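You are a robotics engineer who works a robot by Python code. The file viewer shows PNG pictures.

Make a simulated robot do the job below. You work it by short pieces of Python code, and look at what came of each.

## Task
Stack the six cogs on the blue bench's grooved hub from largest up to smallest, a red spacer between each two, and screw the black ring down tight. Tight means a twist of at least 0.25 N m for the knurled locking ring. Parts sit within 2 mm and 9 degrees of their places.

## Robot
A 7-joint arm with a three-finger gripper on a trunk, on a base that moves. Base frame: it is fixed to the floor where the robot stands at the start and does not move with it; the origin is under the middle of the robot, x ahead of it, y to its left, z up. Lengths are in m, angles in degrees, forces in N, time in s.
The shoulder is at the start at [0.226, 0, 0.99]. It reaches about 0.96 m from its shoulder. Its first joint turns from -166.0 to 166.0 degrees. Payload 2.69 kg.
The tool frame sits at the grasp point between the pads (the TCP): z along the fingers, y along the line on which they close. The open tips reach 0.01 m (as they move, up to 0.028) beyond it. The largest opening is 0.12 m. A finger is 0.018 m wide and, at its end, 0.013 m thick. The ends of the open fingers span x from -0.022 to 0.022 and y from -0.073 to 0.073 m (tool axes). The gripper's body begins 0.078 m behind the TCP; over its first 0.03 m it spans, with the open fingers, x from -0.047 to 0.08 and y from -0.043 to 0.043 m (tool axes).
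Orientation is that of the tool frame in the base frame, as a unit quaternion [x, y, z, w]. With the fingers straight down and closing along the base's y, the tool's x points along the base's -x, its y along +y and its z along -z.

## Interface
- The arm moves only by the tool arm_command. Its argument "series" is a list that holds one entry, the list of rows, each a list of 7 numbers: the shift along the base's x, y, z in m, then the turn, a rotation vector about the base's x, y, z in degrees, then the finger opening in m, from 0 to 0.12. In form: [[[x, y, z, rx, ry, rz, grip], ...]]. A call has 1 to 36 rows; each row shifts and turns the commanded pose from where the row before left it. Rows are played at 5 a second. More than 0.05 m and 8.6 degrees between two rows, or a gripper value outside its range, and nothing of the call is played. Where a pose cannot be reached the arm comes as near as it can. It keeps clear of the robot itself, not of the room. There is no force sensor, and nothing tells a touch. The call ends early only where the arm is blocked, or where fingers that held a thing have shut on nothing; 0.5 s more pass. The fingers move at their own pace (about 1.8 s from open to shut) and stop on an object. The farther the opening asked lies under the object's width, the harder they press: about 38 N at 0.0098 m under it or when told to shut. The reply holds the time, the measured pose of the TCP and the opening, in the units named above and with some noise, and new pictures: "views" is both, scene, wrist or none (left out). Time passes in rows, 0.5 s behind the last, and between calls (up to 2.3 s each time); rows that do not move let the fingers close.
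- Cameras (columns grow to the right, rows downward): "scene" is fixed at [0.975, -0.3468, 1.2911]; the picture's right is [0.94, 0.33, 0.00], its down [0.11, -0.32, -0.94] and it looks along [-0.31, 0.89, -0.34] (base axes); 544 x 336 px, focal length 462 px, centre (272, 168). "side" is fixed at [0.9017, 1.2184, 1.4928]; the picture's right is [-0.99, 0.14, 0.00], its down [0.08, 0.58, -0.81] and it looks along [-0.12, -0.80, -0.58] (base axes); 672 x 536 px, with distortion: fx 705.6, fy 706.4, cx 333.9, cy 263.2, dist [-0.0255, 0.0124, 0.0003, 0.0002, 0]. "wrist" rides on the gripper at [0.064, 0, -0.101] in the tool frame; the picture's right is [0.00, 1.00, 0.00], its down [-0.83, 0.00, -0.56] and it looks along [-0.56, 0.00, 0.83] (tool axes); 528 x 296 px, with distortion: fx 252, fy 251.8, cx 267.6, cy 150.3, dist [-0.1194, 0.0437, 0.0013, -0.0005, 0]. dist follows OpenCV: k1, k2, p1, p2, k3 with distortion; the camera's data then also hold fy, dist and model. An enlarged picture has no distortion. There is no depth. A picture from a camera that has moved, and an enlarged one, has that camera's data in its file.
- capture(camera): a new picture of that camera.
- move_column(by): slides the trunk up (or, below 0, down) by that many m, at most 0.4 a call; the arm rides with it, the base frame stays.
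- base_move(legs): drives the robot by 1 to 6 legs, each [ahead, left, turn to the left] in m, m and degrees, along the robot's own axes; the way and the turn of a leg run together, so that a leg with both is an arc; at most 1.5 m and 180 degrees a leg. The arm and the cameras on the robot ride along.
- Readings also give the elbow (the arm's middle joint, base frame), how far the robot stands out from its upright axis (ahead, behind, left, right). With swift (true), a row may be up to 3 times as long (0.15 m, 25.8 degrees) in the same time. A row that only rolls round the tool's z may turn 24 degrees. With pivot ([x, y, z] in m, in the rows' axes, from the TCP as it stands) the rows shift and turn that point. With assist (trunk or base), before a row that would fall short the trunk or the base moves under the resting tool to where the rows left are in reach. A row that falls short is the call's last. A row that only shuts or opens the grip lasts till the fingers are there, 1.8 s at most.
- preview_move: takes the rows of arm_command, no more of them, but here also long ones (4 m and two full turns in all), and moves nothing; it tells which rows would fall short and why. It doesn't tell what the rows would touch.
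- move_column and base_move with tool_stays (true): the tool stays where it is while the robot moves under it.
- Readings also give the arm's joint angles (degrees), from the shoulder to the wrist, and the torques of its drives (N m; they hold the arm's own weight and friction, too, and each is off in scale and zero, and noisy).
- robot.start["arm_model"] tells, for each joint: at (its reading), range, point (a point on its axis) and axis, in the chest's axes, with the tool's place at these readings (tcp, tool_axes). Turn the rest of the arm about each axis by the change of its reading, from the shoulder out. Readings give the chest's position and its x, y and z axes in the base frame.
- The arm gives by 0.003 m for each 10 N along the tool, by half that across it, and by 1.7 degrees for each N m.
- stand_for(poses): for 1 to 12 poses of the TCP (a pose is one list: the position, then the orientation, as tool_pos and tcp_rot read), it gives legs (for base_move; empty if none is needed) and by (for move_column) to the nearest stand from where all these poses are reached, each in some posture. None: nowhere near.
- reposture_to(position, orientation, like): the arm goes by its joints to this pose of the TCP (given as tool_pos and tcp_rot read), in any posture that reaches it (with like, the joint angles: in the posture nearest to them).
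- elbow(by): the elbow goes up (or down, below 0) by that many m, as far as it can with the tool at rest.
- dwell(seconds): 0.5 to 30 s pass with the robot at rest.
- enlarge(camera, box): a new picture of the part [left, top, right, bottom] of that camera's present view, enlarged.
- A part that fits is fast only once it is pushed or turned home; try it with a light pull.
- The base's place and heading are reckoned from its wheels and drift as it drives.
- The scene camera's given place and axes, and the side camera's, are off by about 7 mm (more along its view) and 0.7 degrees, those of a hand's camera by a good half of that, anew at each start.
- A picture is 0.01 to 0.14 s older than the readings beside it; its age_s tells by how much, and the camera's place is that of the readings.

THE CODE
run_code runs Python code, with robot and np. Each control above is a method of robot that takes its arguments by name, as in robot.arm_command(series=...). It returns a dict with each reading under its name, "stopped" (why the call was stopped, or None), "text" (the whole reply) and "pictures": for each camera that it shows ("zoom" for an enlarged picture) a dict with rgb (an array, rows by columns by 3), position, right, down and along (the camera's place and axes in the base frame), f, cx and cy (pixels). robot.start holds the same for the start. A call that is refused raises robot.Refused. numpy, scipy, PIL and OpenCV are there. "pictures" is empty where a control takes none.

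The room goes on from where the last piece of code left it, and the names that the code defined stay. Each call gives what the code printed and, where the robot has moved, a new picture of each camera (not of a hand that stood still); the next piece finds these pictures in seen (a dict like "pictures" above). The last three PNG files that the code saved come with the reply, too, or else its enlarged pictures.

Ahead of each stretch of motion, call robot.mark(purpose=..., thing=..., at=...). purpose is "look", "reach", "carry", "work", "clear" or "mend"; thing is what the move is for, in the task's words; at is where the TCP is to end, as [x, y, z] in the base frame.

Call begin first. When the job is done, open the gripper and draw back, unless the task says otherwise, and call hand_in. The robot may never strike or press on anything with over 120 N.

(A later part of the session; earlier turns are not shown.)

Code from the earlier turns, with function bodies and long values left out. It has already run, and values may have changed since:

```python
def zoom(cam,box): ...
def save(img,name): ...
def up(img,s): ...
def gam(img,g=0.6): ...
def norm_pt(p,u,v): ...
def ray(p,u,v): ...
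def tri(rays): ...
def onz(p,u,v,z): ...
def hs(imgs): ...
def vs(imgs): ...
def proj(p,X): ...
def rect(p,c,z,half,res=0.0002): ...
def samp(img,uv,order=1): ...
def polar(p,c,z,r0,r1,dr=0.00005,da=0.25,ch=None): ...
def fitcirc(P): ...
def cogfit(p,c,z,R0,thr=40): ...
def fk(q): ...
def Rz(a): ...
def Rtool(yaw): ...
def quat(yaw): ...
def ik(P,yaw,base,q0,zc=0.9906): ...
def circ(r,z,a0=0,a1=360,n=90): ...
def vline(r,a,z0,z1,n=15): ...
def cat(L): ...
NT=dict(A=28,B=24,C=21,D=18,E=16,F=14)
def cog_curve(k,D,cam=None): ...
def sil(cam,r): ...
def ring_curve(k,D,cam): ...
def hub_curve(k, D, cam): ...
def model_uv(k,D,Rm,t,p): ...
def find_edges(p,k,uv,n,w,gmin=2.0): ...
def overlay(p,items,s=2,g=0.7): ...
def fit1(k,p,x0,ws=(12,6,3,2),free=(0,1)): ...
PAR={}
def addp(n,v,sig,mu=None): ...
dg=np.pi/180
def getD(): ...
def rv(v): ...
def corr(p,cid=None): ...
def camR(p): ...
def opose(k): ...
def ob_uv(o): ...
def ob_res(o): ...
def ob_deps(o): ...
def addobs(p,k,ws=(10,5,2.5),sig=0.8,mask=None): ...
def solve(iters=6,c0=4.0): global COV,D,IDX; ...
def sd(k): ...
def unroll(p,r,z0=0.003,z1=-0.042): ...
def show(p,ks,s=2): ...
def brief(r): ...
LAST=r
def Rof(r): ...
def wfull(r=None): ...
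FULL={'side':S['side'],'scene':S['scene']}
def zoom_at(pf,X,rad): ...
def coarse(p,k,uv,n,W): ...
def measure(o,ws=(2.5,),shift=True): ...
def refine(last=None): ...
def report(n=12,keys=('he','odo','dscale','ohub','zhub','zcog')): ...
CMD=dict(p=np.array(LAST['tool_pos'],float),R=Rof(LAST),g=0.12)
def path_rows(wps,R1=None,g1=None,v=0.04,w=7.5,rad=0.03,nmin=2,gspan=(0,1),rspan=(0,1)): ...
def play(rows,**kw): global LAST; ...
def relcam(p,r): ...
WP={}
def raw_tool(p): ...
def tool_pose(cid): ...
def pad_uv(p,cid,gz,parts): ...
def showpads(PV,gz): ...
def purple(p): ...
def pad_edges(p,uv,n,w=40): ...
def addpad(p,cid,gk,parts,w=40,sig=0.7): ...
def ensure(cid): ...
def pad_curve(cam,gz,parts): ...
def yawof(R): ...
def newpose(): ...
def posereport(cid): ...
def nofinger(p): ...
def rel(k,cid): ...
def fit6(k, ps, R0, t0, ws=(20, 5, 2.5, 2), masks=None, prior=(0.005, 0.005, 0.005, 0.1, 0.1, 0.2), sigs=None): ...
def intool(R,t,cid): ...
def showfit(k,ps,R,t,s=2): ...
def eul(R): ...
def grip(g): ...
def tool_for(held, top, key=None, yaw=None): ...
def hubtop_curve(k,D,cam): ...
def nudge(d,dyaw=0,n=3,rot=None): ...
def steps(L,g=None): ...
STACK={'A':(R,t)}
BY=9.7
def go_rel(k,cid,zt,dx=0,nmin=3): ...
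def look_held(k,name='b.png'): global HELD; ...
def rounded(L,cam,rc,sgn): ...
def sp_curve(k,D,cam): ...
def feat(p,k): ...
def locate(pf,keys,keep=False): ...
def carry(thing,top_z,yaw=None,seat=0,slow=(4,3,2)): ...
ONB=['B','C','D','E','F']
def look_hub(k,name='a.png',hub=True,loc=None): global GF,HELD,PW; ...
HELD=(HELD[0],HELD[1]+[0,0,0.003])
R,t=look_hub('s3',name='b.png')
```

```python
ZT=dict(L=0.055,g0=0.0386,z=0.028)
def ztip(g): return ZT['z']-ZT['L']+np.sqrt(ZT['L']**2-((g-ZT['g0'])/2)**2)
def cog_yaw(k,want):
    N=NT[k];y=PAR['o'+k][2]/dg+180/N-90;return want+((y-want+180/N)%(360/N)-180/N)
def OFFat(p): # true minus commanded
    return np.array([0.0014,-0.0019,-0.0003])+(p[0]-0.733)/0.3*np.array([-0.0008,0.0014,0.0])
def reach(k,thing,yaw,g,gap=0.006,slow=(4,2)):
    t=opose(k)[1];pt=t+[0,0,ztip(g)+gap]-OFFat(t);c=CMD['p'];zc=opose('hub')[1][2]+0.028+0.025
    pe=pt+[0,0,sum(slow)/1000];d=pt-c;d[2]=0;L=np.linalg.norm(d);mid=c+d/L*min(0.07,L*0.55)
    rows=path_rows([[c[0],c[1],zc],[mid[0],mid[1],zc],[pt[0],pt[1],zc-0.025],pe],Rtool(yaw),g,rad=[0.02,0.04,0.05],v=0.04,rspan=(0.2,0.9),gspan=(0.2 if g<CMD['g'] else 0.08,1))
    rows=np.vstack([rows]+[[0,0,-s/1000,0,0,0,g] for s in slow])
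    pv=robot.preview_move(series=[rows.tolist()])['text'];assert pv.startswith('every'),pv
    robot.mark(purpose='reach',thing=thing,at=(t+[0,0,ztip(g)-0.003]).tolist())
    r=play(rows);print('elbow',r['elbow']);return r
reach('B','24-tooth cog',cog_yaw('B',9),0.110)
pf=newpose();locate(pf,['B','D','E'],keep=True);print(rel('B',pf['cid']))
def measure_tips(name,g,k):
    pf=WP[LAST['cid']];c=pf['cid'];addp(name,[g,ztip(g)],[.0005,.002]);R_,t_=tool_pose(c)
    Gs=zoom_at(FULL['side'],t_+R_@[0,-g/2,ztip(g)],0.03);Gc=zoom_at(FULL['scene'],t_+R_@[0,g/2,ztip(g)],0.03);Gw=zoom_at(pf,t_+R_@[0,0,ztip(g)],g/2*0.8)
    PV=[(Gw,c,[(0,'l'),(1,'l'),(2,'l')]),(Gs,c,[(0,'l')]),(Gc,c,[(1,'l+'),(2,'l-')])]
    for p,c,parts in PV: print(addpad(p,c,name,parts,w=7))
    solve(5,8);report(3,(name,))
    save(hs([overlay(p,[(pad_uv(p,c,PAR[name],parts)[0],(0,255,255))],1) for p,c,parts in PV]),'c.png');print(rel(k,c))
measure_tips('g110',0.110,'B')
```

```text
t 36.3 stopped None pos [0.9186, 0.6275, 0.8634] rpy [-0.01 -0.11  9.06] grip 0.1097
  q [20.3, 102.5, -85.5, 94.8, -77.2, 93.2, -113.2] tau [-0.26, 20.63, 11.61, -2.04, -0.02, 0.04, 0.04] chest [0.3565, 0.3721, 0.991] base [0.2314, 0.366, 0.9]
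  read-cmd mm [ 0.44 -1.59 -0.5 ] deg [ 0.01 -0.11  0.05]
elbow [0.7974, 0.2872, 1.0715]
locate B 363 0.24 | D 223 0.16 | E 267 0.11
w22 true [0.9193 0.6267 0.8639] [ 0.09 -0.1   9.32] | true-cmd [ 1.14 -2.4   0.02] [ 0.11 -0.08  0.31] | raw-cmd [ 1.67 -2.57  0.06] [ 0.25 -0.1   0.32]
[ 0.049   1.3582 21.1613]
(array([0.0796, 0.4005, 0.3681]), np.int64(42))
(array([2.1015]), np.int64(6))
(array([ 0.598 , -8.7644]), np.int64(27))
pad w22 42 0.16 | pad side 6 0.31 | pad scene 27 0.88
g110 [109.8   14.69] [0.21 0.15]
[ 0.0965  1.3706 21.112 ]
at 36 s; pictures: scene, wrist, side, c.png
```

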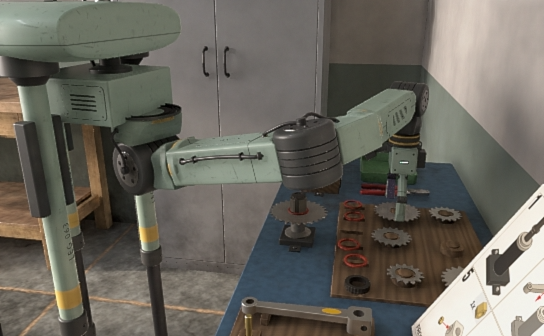

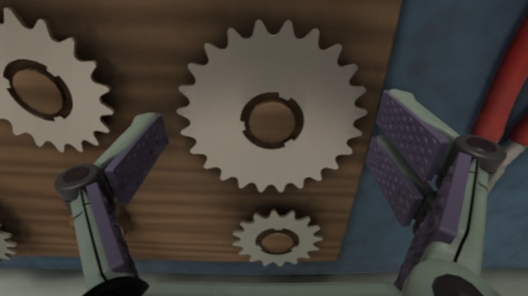

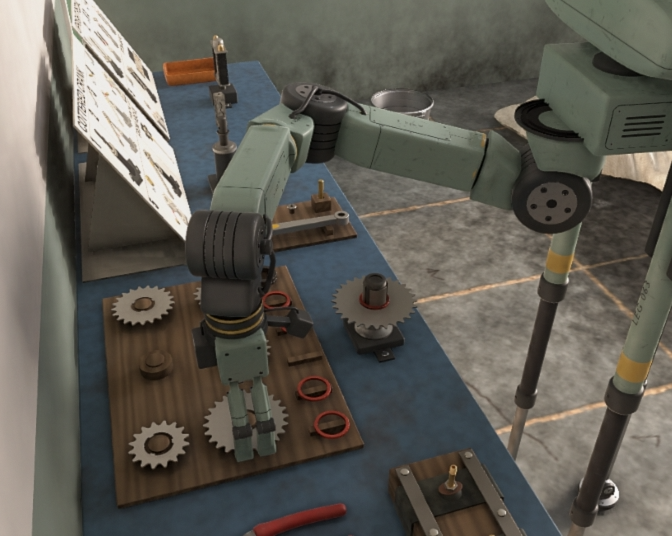

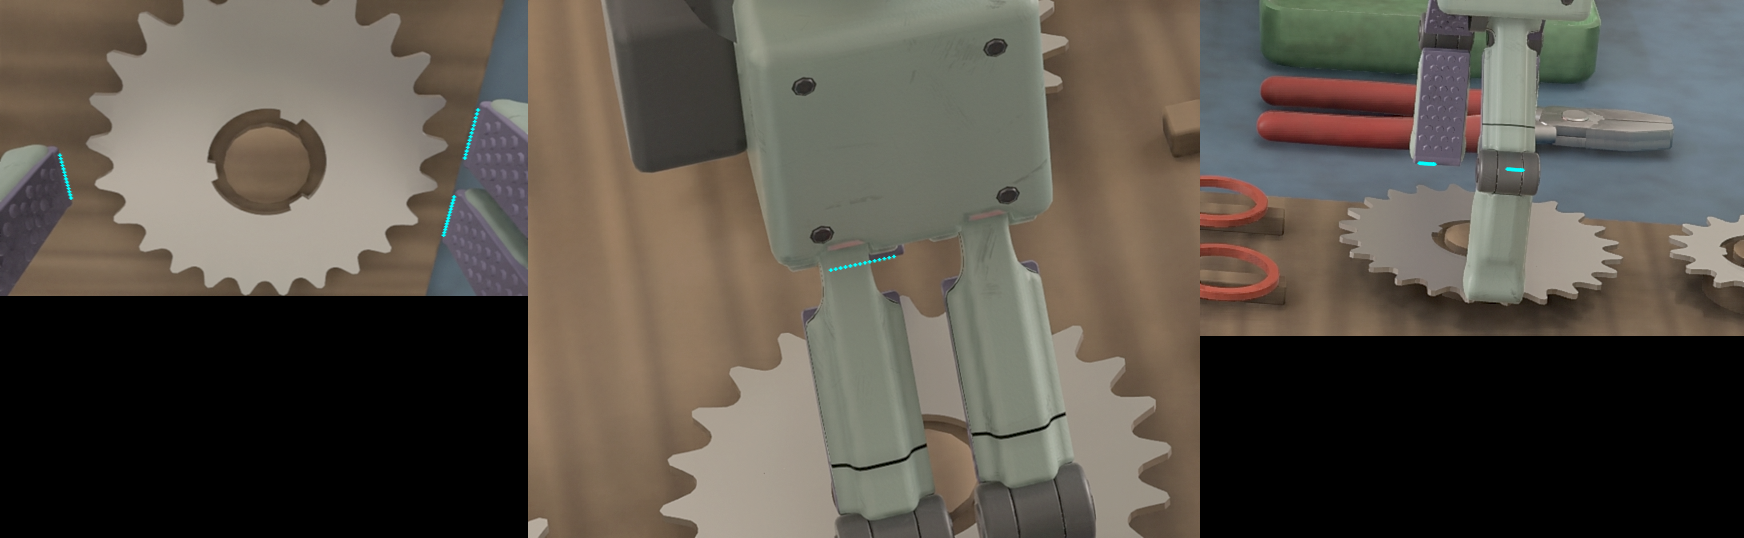

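```python
def go_rel(k,cid,zt,gain=0.6,nmin=3):
    R_,t_=tool_pose(cid);goal=opose(k)[1]-R_@[0,0.0004,zt]
    off=gain*(t_-CMD['p'])+(1-gain)*OFFat(goal);d=goal-off-CMD['p'];print('d',d*1000)
    return play(path_rows([CMD['p']+d*[1,1,0.3],CMD['p']+d],nmin=nmin,rad=0.003))
go_rel('B',pf['cid'],0.0141)
grip(0.088)
ONB.remove('B')
locate(newpose(),['D','E']);look_held('B');print('tip under top',(ztip(LAST['gripper_width'])-HELD[1][2])*1000)
```

```text
d [-0.0861  0.354  -6.9478]
t 37.2 stopped None pos [0.9184, 0.6274, 0.8564] rpy [0.   0.   9.06] grip 0.1097
  q [20.5, 102.0, -86.0, 95.3, -77.7, 92.6, -112.9] tau [0.78, 20.7, 11.69, -0.85, -0.11, -0.07, 0.09] chest [0.3565, 0.3721, 0.991] base [0.2314, 0.366, 0.9]
  read-cmd mm [ 0.33 -2.04 -0.55] deg [0.   0.   0.05]
t 38.2 stopped None pos [0.9184, 0.6274, 0.8568] rpy [ 0.11 -0.12  9.06] grip 0.1004
  q [20.5, 102.0, -86.0, 95.4, -77.7, 92.6, -112.9] tau [0.5, 20.23, 11.14, -1.3, -0.12, 0.13, 0.01] chest [0.3564, 0.3721, 0.991] base [0.2313, 0.366, 0.9]
  read-cmd mm [ 0.33 -2.04 -0.15] deg [ 0.12 -0.11  0.05]
locate D 188 0.14 | E 267 0.07
w23 true [0.9187 0.6264 0.8565] [ 0.2  -0.09  9.35] | true-cmd [ 0.64 -3.06 -0.49] [ 0.21 -0.06  0.33] | raw-cmd [ 0.21 -3.61  0.31] [ 0.14 -0.03  0.41]
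(np.float64(0.15), [351], array([0.04, 0.03, 0.08, 0.11, 0.11, 0.04])) in tool [-0.61  0.08 13.67] [-0.22 -0.22 37.48] moved [ 0.15 -1.32  0.15]
tip under top 4.82889643521347
at 38 s; pictures: scene, wrist, side, b.png
```

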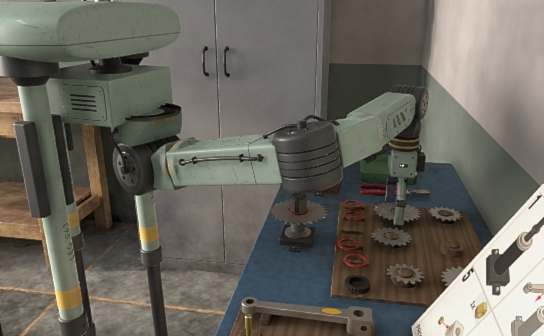

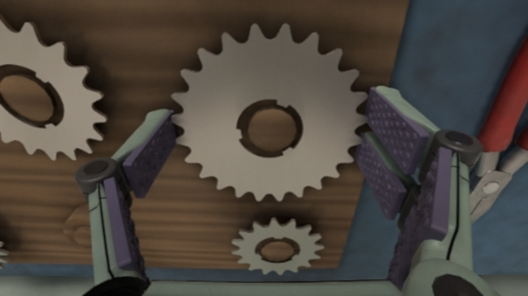

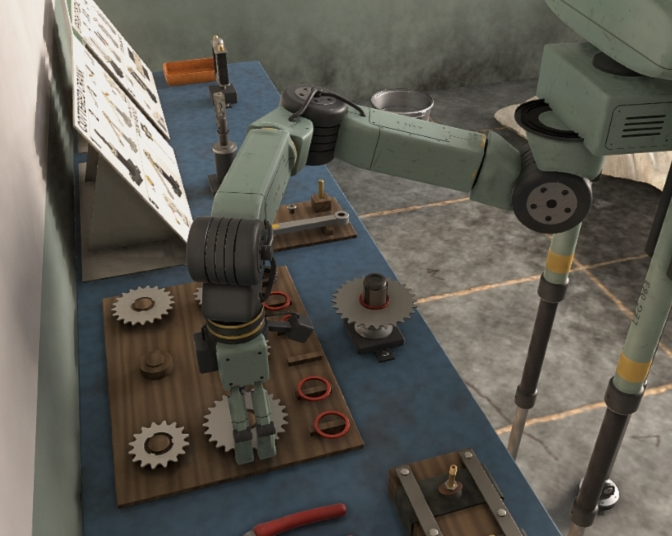

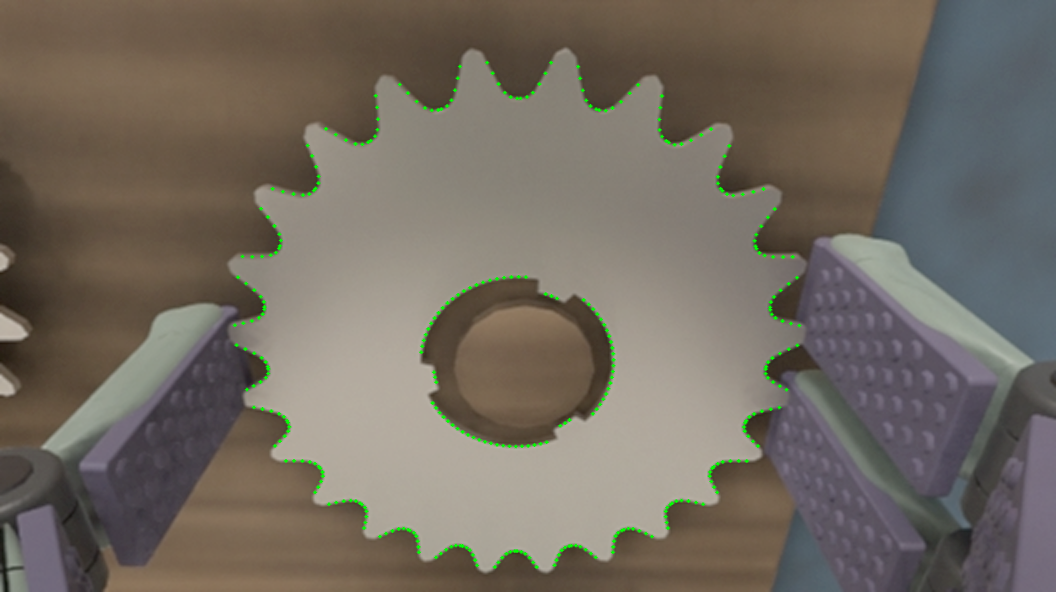

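```python
OFFH=np.array([0.0014,-0.0019,-0.0003])
carry('24-tooth cog',0.003,seat=-0.032)
R,t=look_hub('B')
```

```text
t 42.0 stopped None pos [0.7308, 0.4713, 0.9369] rpy [-0.12 -0.11  2.06] grip 0.1004
  q [53.8, 106.2, -61.6, 134.4, -58.5, 97.6, -94.6] tau [0.62, 12.84, 9.18, -4.46, -0.05, 0.06, 0.02] chest [0.3565, 0.372, 0.9911] base [0.2314, 0.366, 0.9]
  read-cmd mm [-0.11 -0.52 -0.06] deg [-0.11 -0.12 -0.13]
elbow [0.6868, 0.1187, 1.1076]
locate D 291 0.10 | F 232 0.08 | hub 50 0.20
w24 true [0.732  0.4697 0.9364] [-0.1   0.04  2.32] | true-cmd [ 1.11 -2.15 -0.55] [-0.1   0.04  0.13] | raw-cmd [ 1.31 -2.54 -2.02] [-0.04 -0.04  0.08]
wrist (np.float64(0.14), [347]) [-0.13 -0.27  2.49] [-0.32 -0.12 39.82]
fixed (np.float64(0.26), [241, 241]) [-0.11 -0.27  2.35] [-0.36 -0.02 39.8 ]
ALL   (np.float64(0.22), [241, 241, 349]) part-hub [-0.07 -0.25  2.37] [-0.36 -0.03 39.8 ] key err 0.13 in tool [-0.84  0.09 14.05]
at 42 s; pictures: scene, wrist, side, a.png
```

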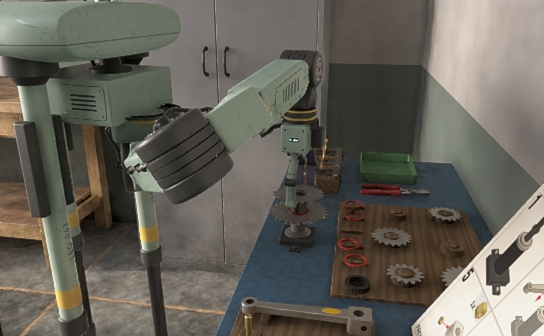

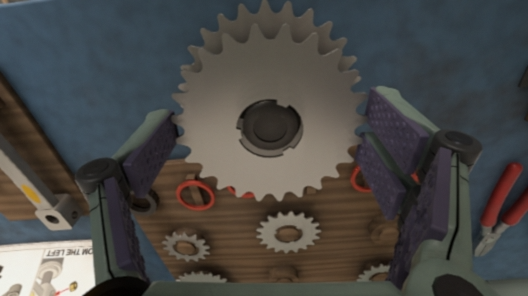

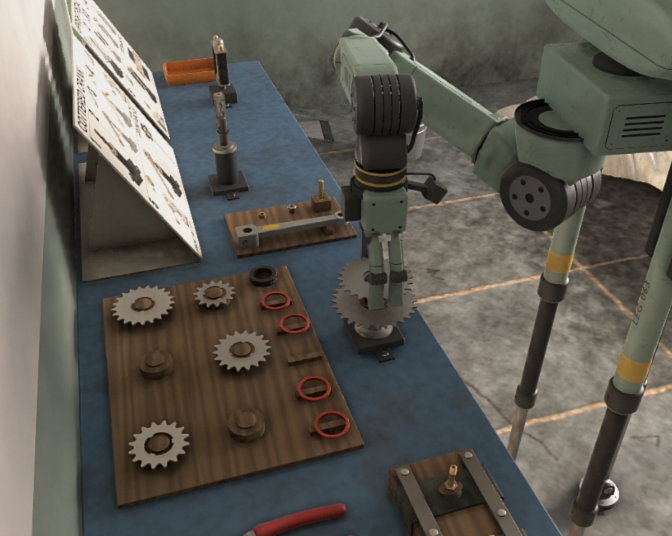

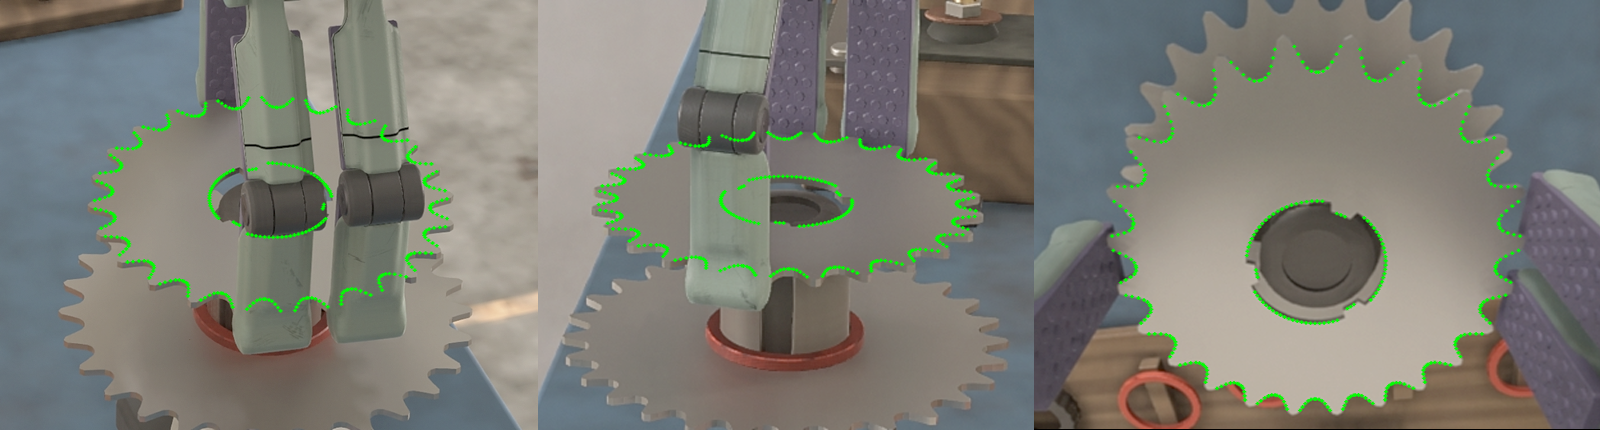

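```python
r=steps([[-0.1,0.05,-1.0],[0,0,-1.5],[0,0,-2],[0,0,-2],[0,0,-1.5],[0,0,-1.5]])
R,t=look_hub('B')
```

```text
t 43.5 stopped None pos [0.7312, 0.4703, 0.9283] rpy [-0.11  0.    1.95] grip 0.1004
  q [53.8, 105.7, -62.8, 135.2, -59.6, 96.9, -94.4] tau [0.42, 12.77, 8.55, -3.82, -0.07, 0.09, 0.01] chest [0.3565, 0.3721, 0.9911] base [0.2313, 0.366, 0.9]
  read-cmd mm [ 0.39 -1.57  0.84] deg [-0.11 -0.   -0.25]
locate D 291 0.13 | F 230 0.08 | hub 48 0.19
w25 true [0.7323 0.4696 0.9282] [-0.05 -0.03  2.29] | true-cmd [ 1.51 -2.24  0.7 ] [-0.05 -0.03  0.09] | raw-cmd [ 1.07 -1.27  1.02] [ 0.02 -0.07  0.19]
wrist (np.float64(0.13), [334]) [ 0.18 -0.3  -5.75] [-0.3  -0.29 39.78]
fixed (np.float64(0.28), [233, 245]) [ 0.25 -0.36 -5.71] [-0.31 -0.06 39.75]
ALL   (np.float64(0.23), [234, 245, 335]) part-hub [ 0.23 -0.32 -5.71] [-0.31 -0.08 39.75] key err 0.08 in tool [-0.82  0.05 13.88]
at 44 s; pictures: scene, wrist, side, a.png
```

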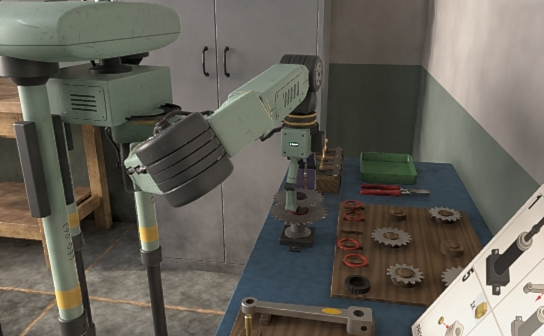

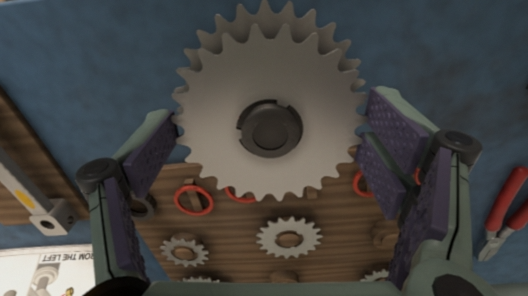

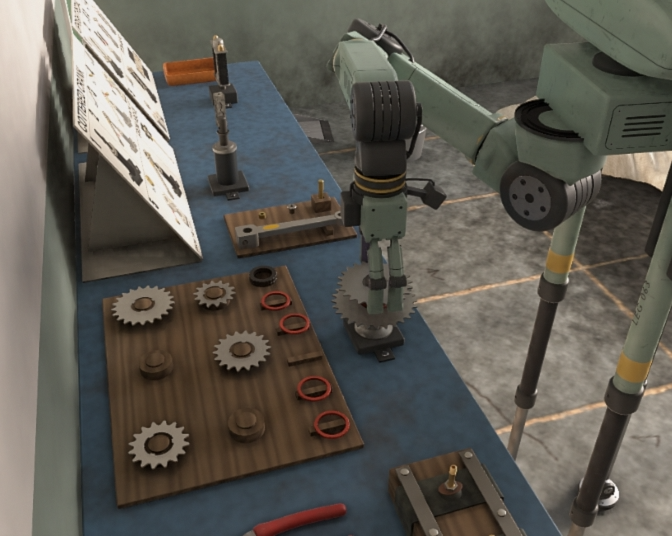

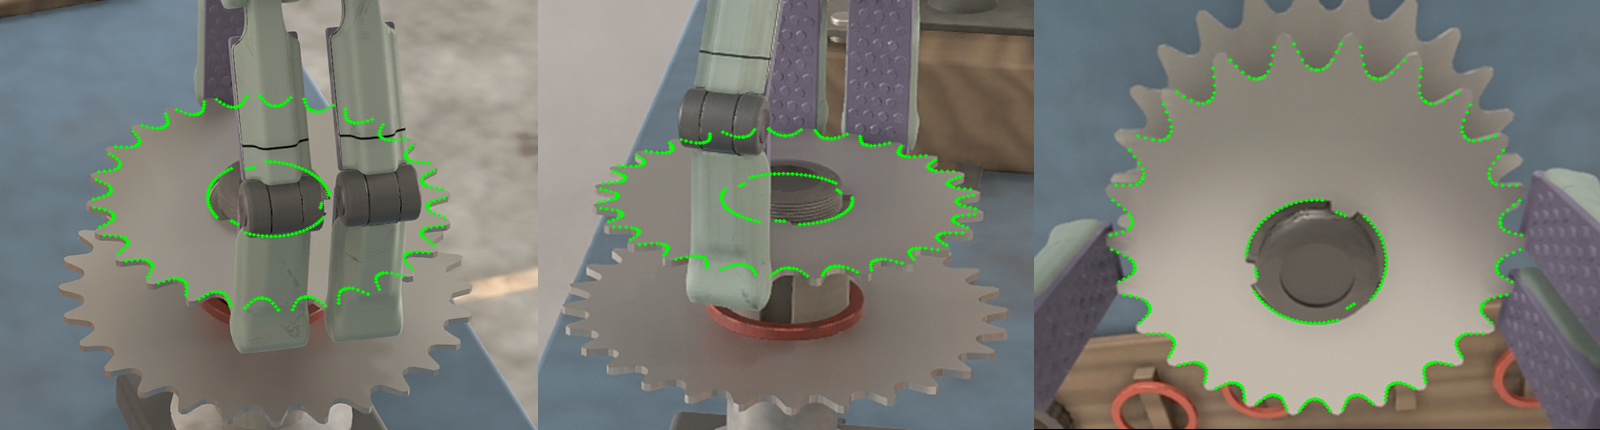

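```python
r=steps([[-0.2,0.3,-0.3],[0,0,-1.0],[0,0,-1.2]])
R,t=look_hub('B')
def hz(t): return (t[2]-opose('hub')[1][2])*1000
if hz(t)<-7.2:
    r=nudge([0,0,-31.95-0.6-hz(t)],n=7);R,t=look_hub('B')
```

```text
t 44.4 stopped None pos [0.732, 0.4704, 0.9247] rpy [-0.11  0.    1.95] grip 0.1004
  q [53.8, 105.5, -63.2, 135.5, -60.0, 96.7, -94.3] tau [0.49, 12.99, 8.8, -3.68, -0.08, -0.03, 0.07] chest [0.3565, 0.3721, 0.9911] base [0.2313, 0.366, 0.9]
  read-cmd mm [ 1.39 -1.77 -0.26] deg [-0.11 -0.   -0.25]
locate D 291 0.14 | F 233 0.08 | hub 48 0.20
w26 true [0.7323 0.4697 0.9249] [-0.05 -0.    2.28] | true-cmd [ 1.67 -2.44 -0.04] [-0.05 -0.01  0.09] | raw-cmd [ 0.62 -2.37 -0.66] [-0.11 -0.1   0.04]
wrist (np.float64(0.16), [317]) [ 0.05 -0.21 -9.04] [-0.25 -0.37 39.79]
fixed (np.float64(0.25), [222, 222]) [ 0.17 -0.05 -8.98] [-0.3  -0.01 39.74]
ALL   (np.float64(0.23), [221, 220, 318]) part-hub [ 0.15 -0.13 -9.  ] [-0.33 -0.02 39.76] key err 0.09 in tool [-0.8   0.14 13.93]
t 46.1 stopped None pos [0.7309, 0.4707, 0.9026] rpy [0.   0.   1.95] grip 0.1004
  q [53.8, 104.0, -66.3, 137.4, -63.2, 94.9, -93.7] tau [0.39, 12.85, 7.62, -2.63, -0.25, -0.1, -0.02] chest [0.3563, 0.372, 0.9912] base [0.2314, 0.366, 0.9]
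  read-cmd mm [ 0.29 -1.47  1.18] deg [ 0.    0.   -0.25]
locate D 291 0.15 | F 193 0.10 | hub 53 0.16
w27 true [0.7323 0.4698 0.9022] [ 0.01 -0.02  2.28] | true-cmd [ 1.65 -2.32  0.75] [ 0.01 -0.02  0.09] | raw-cmd [ 1.36 -1.91  1.56] [ 0.03 -0.07  0.05]
wrist (np.float64(0.22), [302]) [ -0.    -0.08 -31.74] [-0.16 -0.24 39.82]
fixed (np.float64(0.31), [175, 213]) [  0.27  -0.11 -31.82] [-0.26 -0.02 39.76]
ALL   (np.float64(0.29), [178, 217, 301]) part-hub [  0.18  -0.07 -31.83] [-0.23 -0.02 39.74] key err 0.07 in tool [-0.85  0.07 13.99]
at 46 s; pictures: scene, wrist, side, a.png
```

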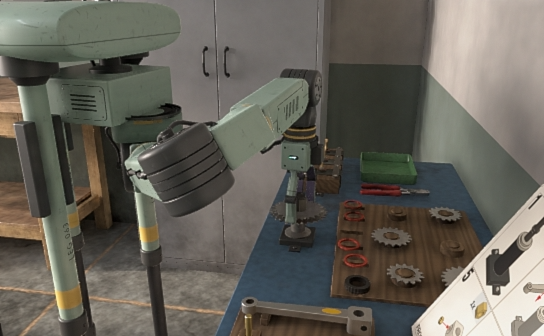

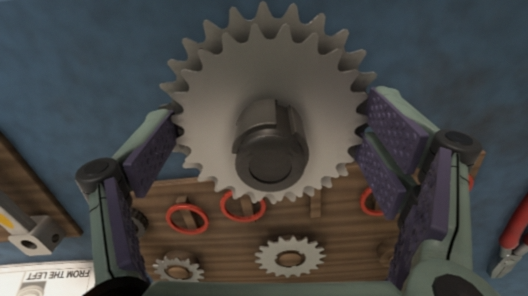

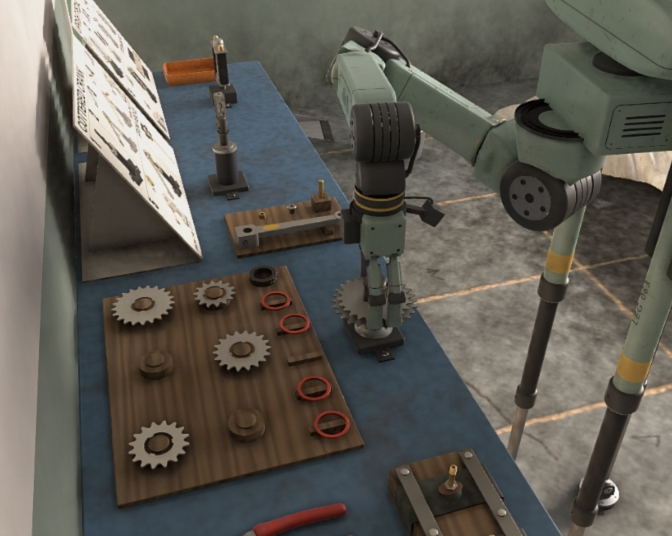

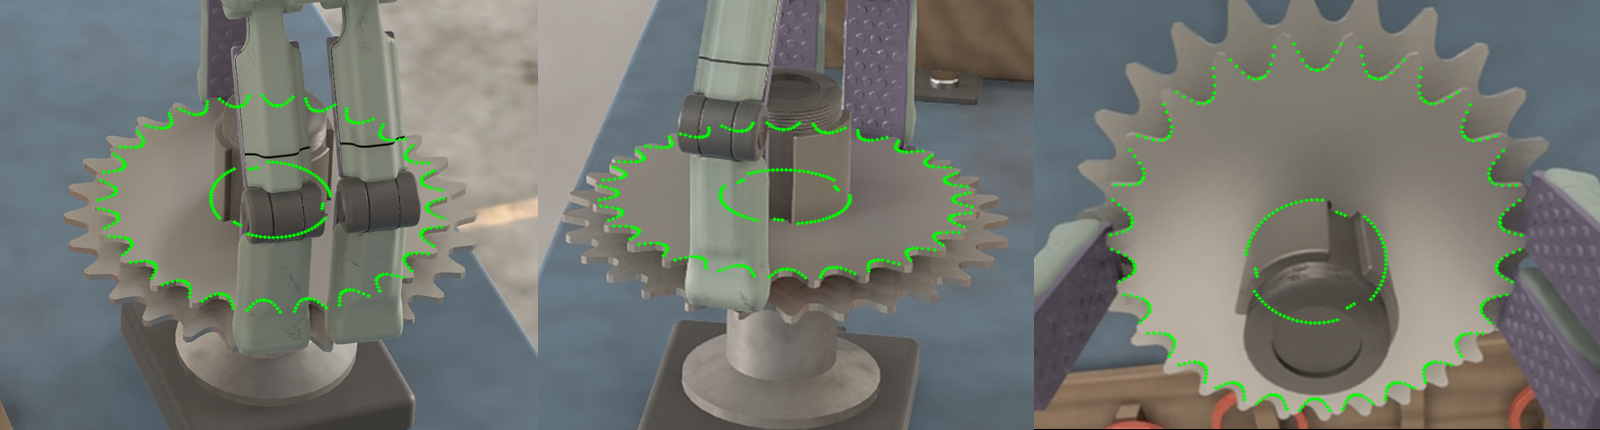

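```python
def release(k,thing,g,drop=0):
    global HELD
    robot.mark(purpose='clear',thing=thing,at=(CMD['p']+[0,0,0.06]).tolist())
    grip(g);HELD=(HELD[0],HELD[1]+[0,0,drop]);R,t=look_hub(k,name='b.png');STACK[k]=(R,t);return R,t
R,t=release('B','24-tooth cog',0.110)
assert abs(hz(t)+31.92)<0.4
SP=['s1','s2','s4','s5']
def pick_spacer(k,zt=0.0239,refs=None):
    reach(k,'red spacer',BY,0.049)
    others=[s for s in SP if s!=k]+[c for c in ONB]+['ring']
    pf=newpose();locate(pf,[k]+(refs or others));x=rel(k,pf['cid']);print('rel',x)
    assert abs(x[0])<3 and abs(x[1])<3 and 31<x[2]<37
    go_rel(k,pf['cid'],zt);grip(0.035);SP.remove(k)
    locate(newpose(),refs or others);look_held(k,'c.png');print('tip under top',(ztip(LAST['gripper_width'])-HELD[1][2])*1000)
pick_spacer('s2',refs=['s1','s4','D','F'])
```

```text
t 46.9 stopped None pos [0.7312, 0.4719, 0.9012] rpy [-0.   -0.11  1.95] grip 0.1105
  q [53.8, 103.9, -66.5, 137.5, -63.3, 94.8, -93.7] tau [0.16, 14.48, 8.73, -3.76, -0.04, 0.08, 0.09] chest [0.3565, 0.3721, 0.9911] base [0.2314, 0.366, 0.9]
  read-cmd mm [ 0.59 -0.27 -0.22] deg [ 0.   -0.11 -0.25]
locate D 291 0.15 | F 194 0.11 | hub 54 0.21
w28 true [0.7322 0.4699 0.901 ] [ 0.04 -0.04  2.29] | true-cmd [ 1.64 -2.29 -0.39] [ 0.04 -0.03  0.09] | raw-cmd [ 0.99 -2.01 -0.19] [-0.03 -0.03  0.06]
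wrist (np.float64(0.21), [320]) [  0.11   0.03 -31.92] [ 0.15 -0.18 39.89]
fixed (np.float64(0.3), [169, 239]) [  0.29   0.01 -31.95] [ 0.01 -0.01 39.82]
ALL   (np.float64(0.26), [170, 239, 317]) part-hub [  0.23   0.04 -31.96] [ 0.03 -0.02 39.82] key err 0.15 in tool [-0.9   0.14 12.99]
t 49.4 stopped None pos [0.8424, 0.4491, 0.873] rpy [ 0.11 -0.01  9.64] grip 0.0487
  q [52.1, 101.4, -77.1, 121.8, -73.6, 94.7, -117.3] tau [0.34, 15.83, 10.67, -1.87, -0.11, -0.03, 0.03] chest [0.3565, 0.3713, 0.9897] base [0.2313, 0.366, 0.9]
  read-cmd mm [-0.5  -2.44  0.81] deg [ 0.11  0.01 -0.06]
elbow [0.7038, 0.1204, 1.0695]
locate s2 177 0.21 | s1 94 0.25 | s4 178 0.15 | D 189 0.07 | F 97 0.19
w29 true [0.8443 0.4487 0.8724] [-0.02 -0.13  9.8 ] | true-cmd [ 1.35 -2.82  0.21] [-0.   -0.13  0.1 ] | raw-cmd [ 0.82 -1.49  0.49] [ 0.05 -0.15  0.16]
rel [ 0.0733  1.4785 34.2587]
d [ -0.1338   0.4727 -10.157 ]
t 50.6 stopped None pos [0.8432, 0.4495, 0.8613] rpy [ 0.11 -0.01  9.64] grip 0.0487
  q [52.1, 100.6, -78.3, 122.4, -74.8, 93.9, -117.1] tau [0.98, 16.67, 11.04, -2.09, -0.02, 0.02, 0.0] chest [0.3564, 0.3713, 0.9897] base [0.2314, 0.366, 0.9]
  read-cmd mm [ 0.43 -2.52 -0.73] deg [ 0.11  0.01 -0.06]
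t 51.4 stopped None pos [0.8432, 0.4494, 0.8614] rpy [ 0.11 -0.01  9.64] grip 0.0415
  q [52.1, 100.7, -78.3, 122.4, -74.8, 93.9, -117.1] tau [0.34, 16.35, 10.84, -1.87, -0.07, 0.07, 0.04] chest [0.3564, 0.3714, 0.9897] base [0.2313, 0.366, 0.9]
  read-cmd mm [ 0.43 -2.62 -0.63] deg [ 0.11  0.01 -0.06]
locate s1 113 0.24 | s4 178 0.15 | D 168 0.07 | F 117 0.19
w30 true [0.8441 0.4491 0.8612] [ 0.01 -0.13  9.81] | true-cmd [ 1.3  -2.97 -0.8 ] [ 0.03 -0.13  0.11] | raw-cmd [ 1.24 -2.66 -0.77] [ 0.09 -0.13  0.02]
(np.float64(0.16), [163], array([0.07, 0.03, 0.17, 0.18, 0.21, 0.01])) in tool [ 0.03  0.59 22.94] [ 0.13  0.38 -9.81] moved [-0.02 -0.52  0.15]
tip under top 5.037550774664012
at 51 s; pictures: scene, wrist, side, b.png, c.png
```

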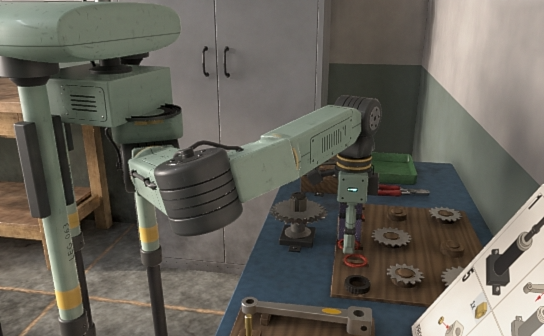

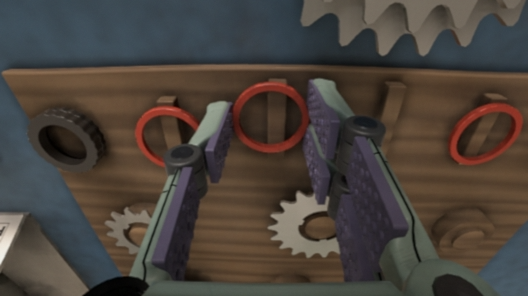

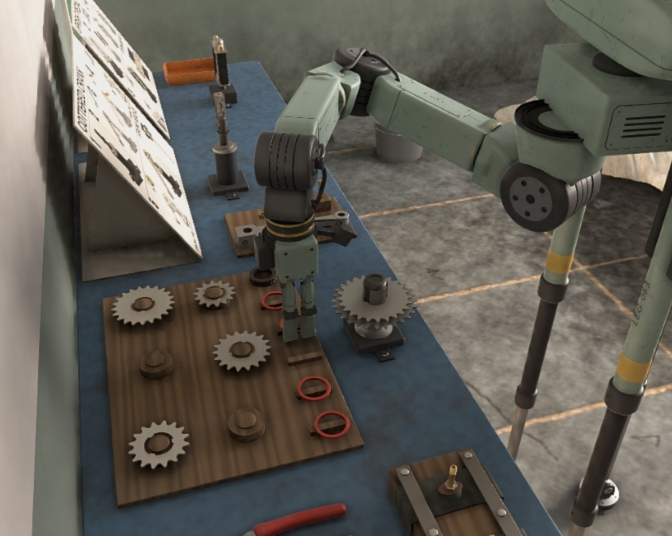

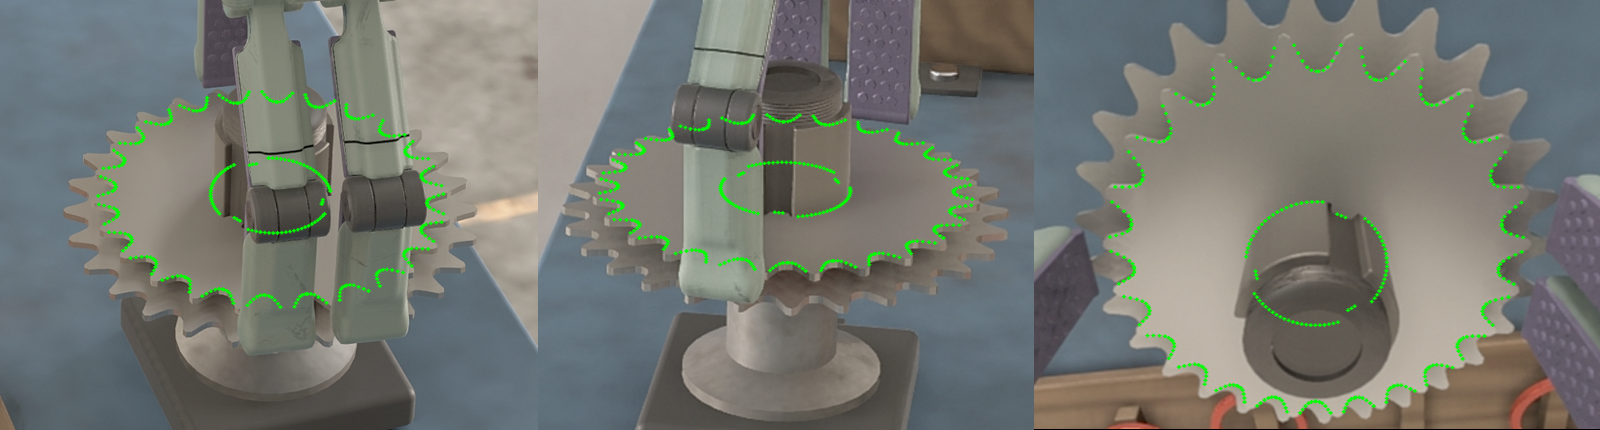

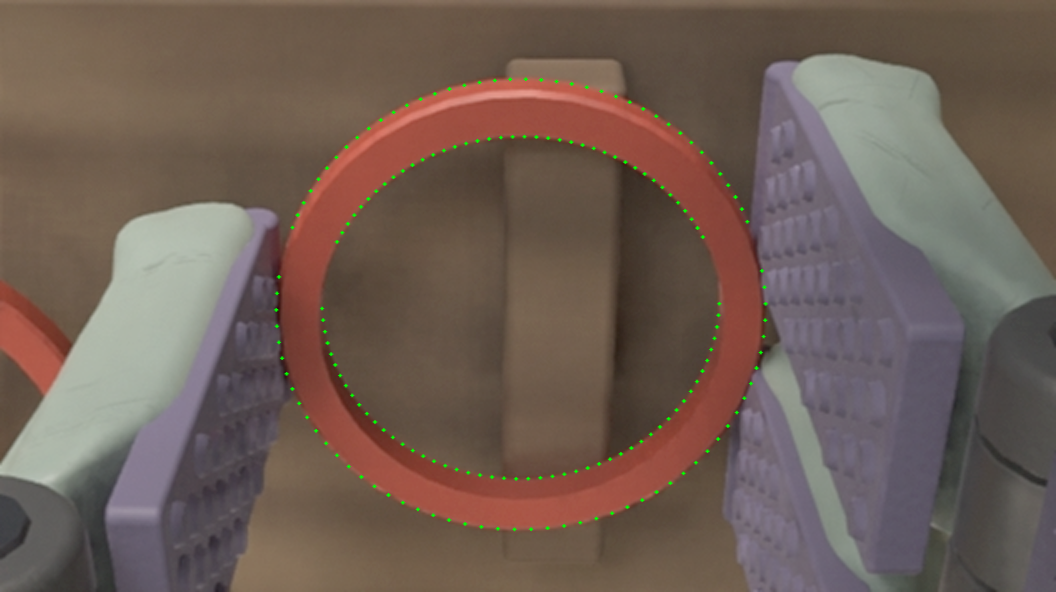

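```python
OFFH=np.array([0.0015,-0.0021,-0.0003])
def OFFat(p): return np.array([0.0014,-0.0026,-0.0005])+(p[0]-0.733)/0.3*np.array([-0.0008,0.0005,0.0])
def lat(t,wm=0.4):
    e=(t-opose('hub')[1])*1000;es=e+(OFFH-(tool_pose(LAST['cid'])[1]-CMD['p']))*1000
    print('   e',e.round(2),'steady',es.round(2));return wm*e+(1-wm)*es
def enter(k,t,ztop,wm=0.4):
    e=lat(t,wm);dz=ztop-e[2];n=max(2,int(np.ceil((abs(dz)-0.6)/1.7)))
    steps([[-e[0],-e[1],-0.6]]+[[0,0,(dz+0.6)/n]]*n)
    return look_hub(k)
carry('red spacer',0.0,yaw=BY,seat=-0.026)
R,t=look_hub('s2')
R,t=enter('s2',t,-5.3)
```

```text
t 54.1 stopped None pos [0.7312, 0.4705, 0.9427] rpy [ 0.11 -0.01  9.64] grip 0.0415
  q [55.1, 108.5, -61.4, 133.8, -57.0, 96.3, -103.7] tau [0.11, 12.86, 8.06, -4.12, -0.17, -0.02, -0.01] chest [0.3564, 0.3714, 0.9901] base [0.2313, 0.366, 0.9]
  read-cmd mm [-0.35 -1.04 -0.54] deg [ 0.11  0.01 -0.06]
elbow [0.6748, 0.1174, 1.12]
locate D 291 0.11 | F 24 3.78 | hub 56 0.10
w31 true [0.7327 0.4685 0.9432] [-0.01 -0.07  9.83] | true-cmd [ 1.19 -3.07 -0.02] [ 0.   -0.07  0.13] | raw-cmd [ 0.34 -2.12  0.22] [ 0.06 -0.13  0.13]
wrist (np.float64(0.3), [165]) [-0.19 -0.94  0.15] [0.29 0.01 0.02]
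fixed (np.float64(0.25), [65, 74]) [-0.03 -0.82 -0.18] [ 0.13 -0.04  0.02]
ALL   (np.float64(0.3), [67, 75, 165]) part-hub [-0.06 -0.9  -0.2 ] [ 0.13 -0.15  0.02]  in tool [-0.2   0.62 23.43]
   e [-0.06 -0.9  -0.2 ] steady [ 0.25  0.06 -0.48]
t 55.2 stopped None pos [0.7325, 0.4693, 0.9402] rpy [ 0.11 -0.01  9.64] grip 0.0415
  q [55.1, 108.2, -61.9, 134.2, -57.5, 95.9, -103.6] tau [0.42, 12.25, 8.18, -4.09, -0.22, 0.16, 0.11] chest [0.3564, 0.3714, 0.9901] base [0.2313, 0.366, 0.9]
  read-cmd mm [ 1.08 -2.57  1.89] deg [ 0.11  0.01 -0.06]
locate D 291 0.15 | F 30 0.20 | hub 56 0.12
w32 true [0.733  0.4685 0.9392] [ 0.02 -0.07  9.85] | true-cmd [ 1.57 -3.34  0.88] [ 0.03 -0.07  0.15] | raw-cmd [ 1.33 -2.43  0.33] [ 0.1  -0.11  0.15]
wrist (np.float64(0.21), [137]) [ 0.05 -0.91 -3.96] [-0.04  0.25  0.04]
fixed (np.float64(0.16), [59, 70]) [ 0.31 -0.83 -4.12] [ 0.54 -0.07  0.04]
ALL   (np.float64(0.28), [58, 69, 137]) part-hub [ 0.18 -0.89 -4.21] [0.14 0.02 0.04]  in tool [-0.18  0.58 23.41]
at 55 s; pictures: scene, wrist, side, a.png
```

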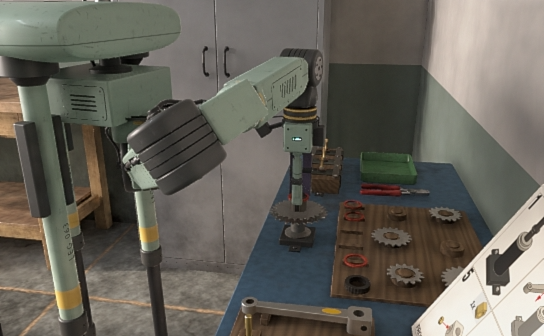

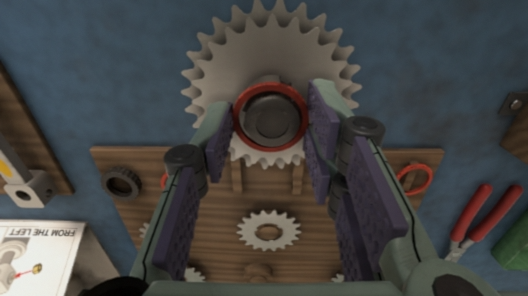

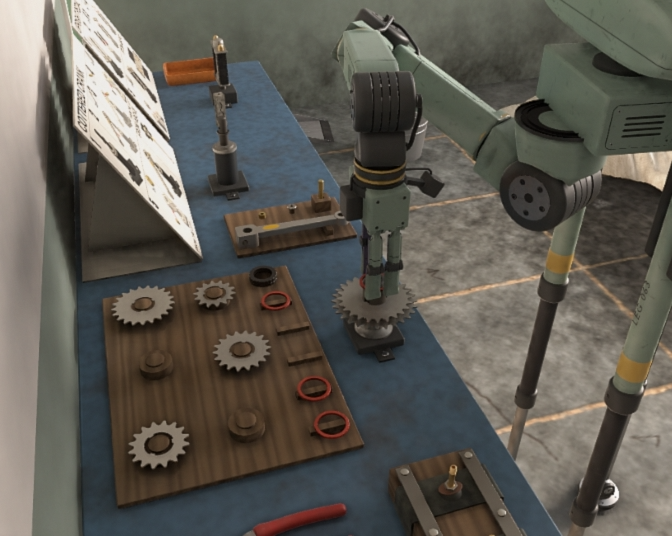

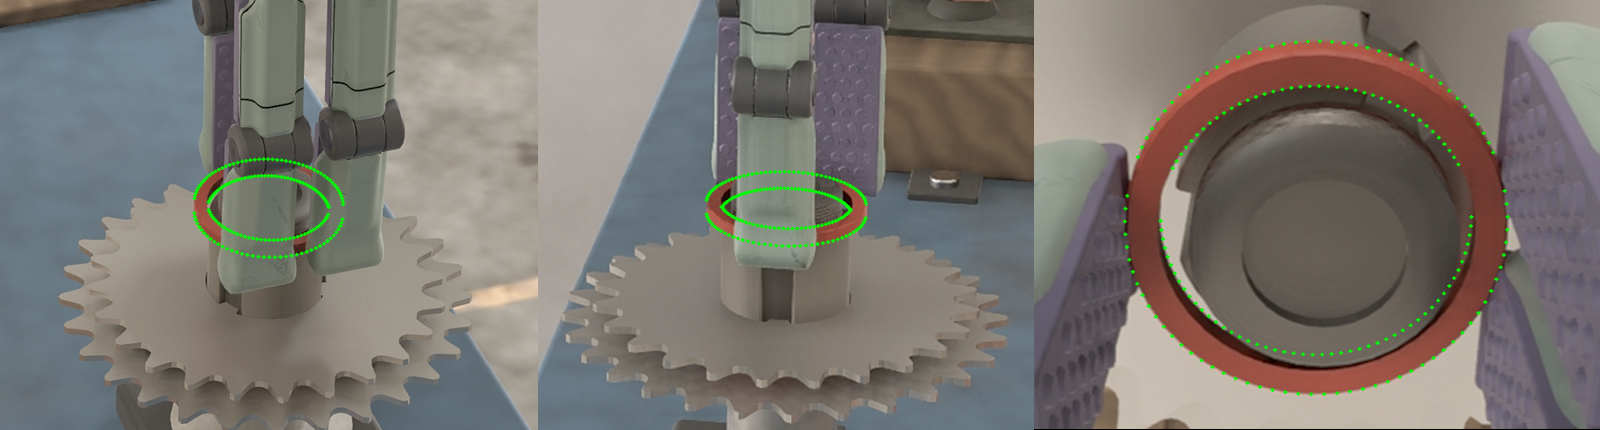

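```python
steps([[-0.1,0.3,0],[-0.05,0.25,0]])
R,t=look_hub('s2')
```

```text
t 55.6 stopped None pos [0.7324, 0.47, 0.938] rpy [ 0.11 -0.01  9.64] grip 0.0415
  q [54.9, 108.3, -62.0, 134.2, -57.5, 95.8, -103.4] tau [-0.32, 13.83, 8.26, -4.04, -0.02, 0.02, 0.01] chest [0.3565, 0.3714, 0.99] base [0.2314, 0.366, 0.9]
  read-cmd mm [ 1.13 -2.42 -0.31] deg [ 0.11  0.01 -0.06]
locate D 291 0.13 | F 39 0.21 | hub 57 0.17
w33 true [0.7329 0.4692 0.9384] [ 0.05 -0.08  9.81] | true-cmd [ 1.58 -3.25  0.06] [ 0.06 -0.07  0.11] | raw-cmd [ 2.16 -2.45  0.38] [ 0.06 -0.16  0.16]
wrist (np.float64(0.23), [134]) [-0.08 -0.23 -4.82] [-0.01  0.28  0.  ]
fixed (np.float64(0.2), [59, 71]) [ 0.01 -0.12 -5.  ] [ 0.65 -0.02  0.01]
ALL   (np.float64(0.2), [59, 71, 135]) part-hub [ 0.   -0.21 -5.02] [0.36 0.07 0.  ]  in tool [-0.15  0.6  23.39]
at 56 s; pictures: scene, wrist, side, a.png
```

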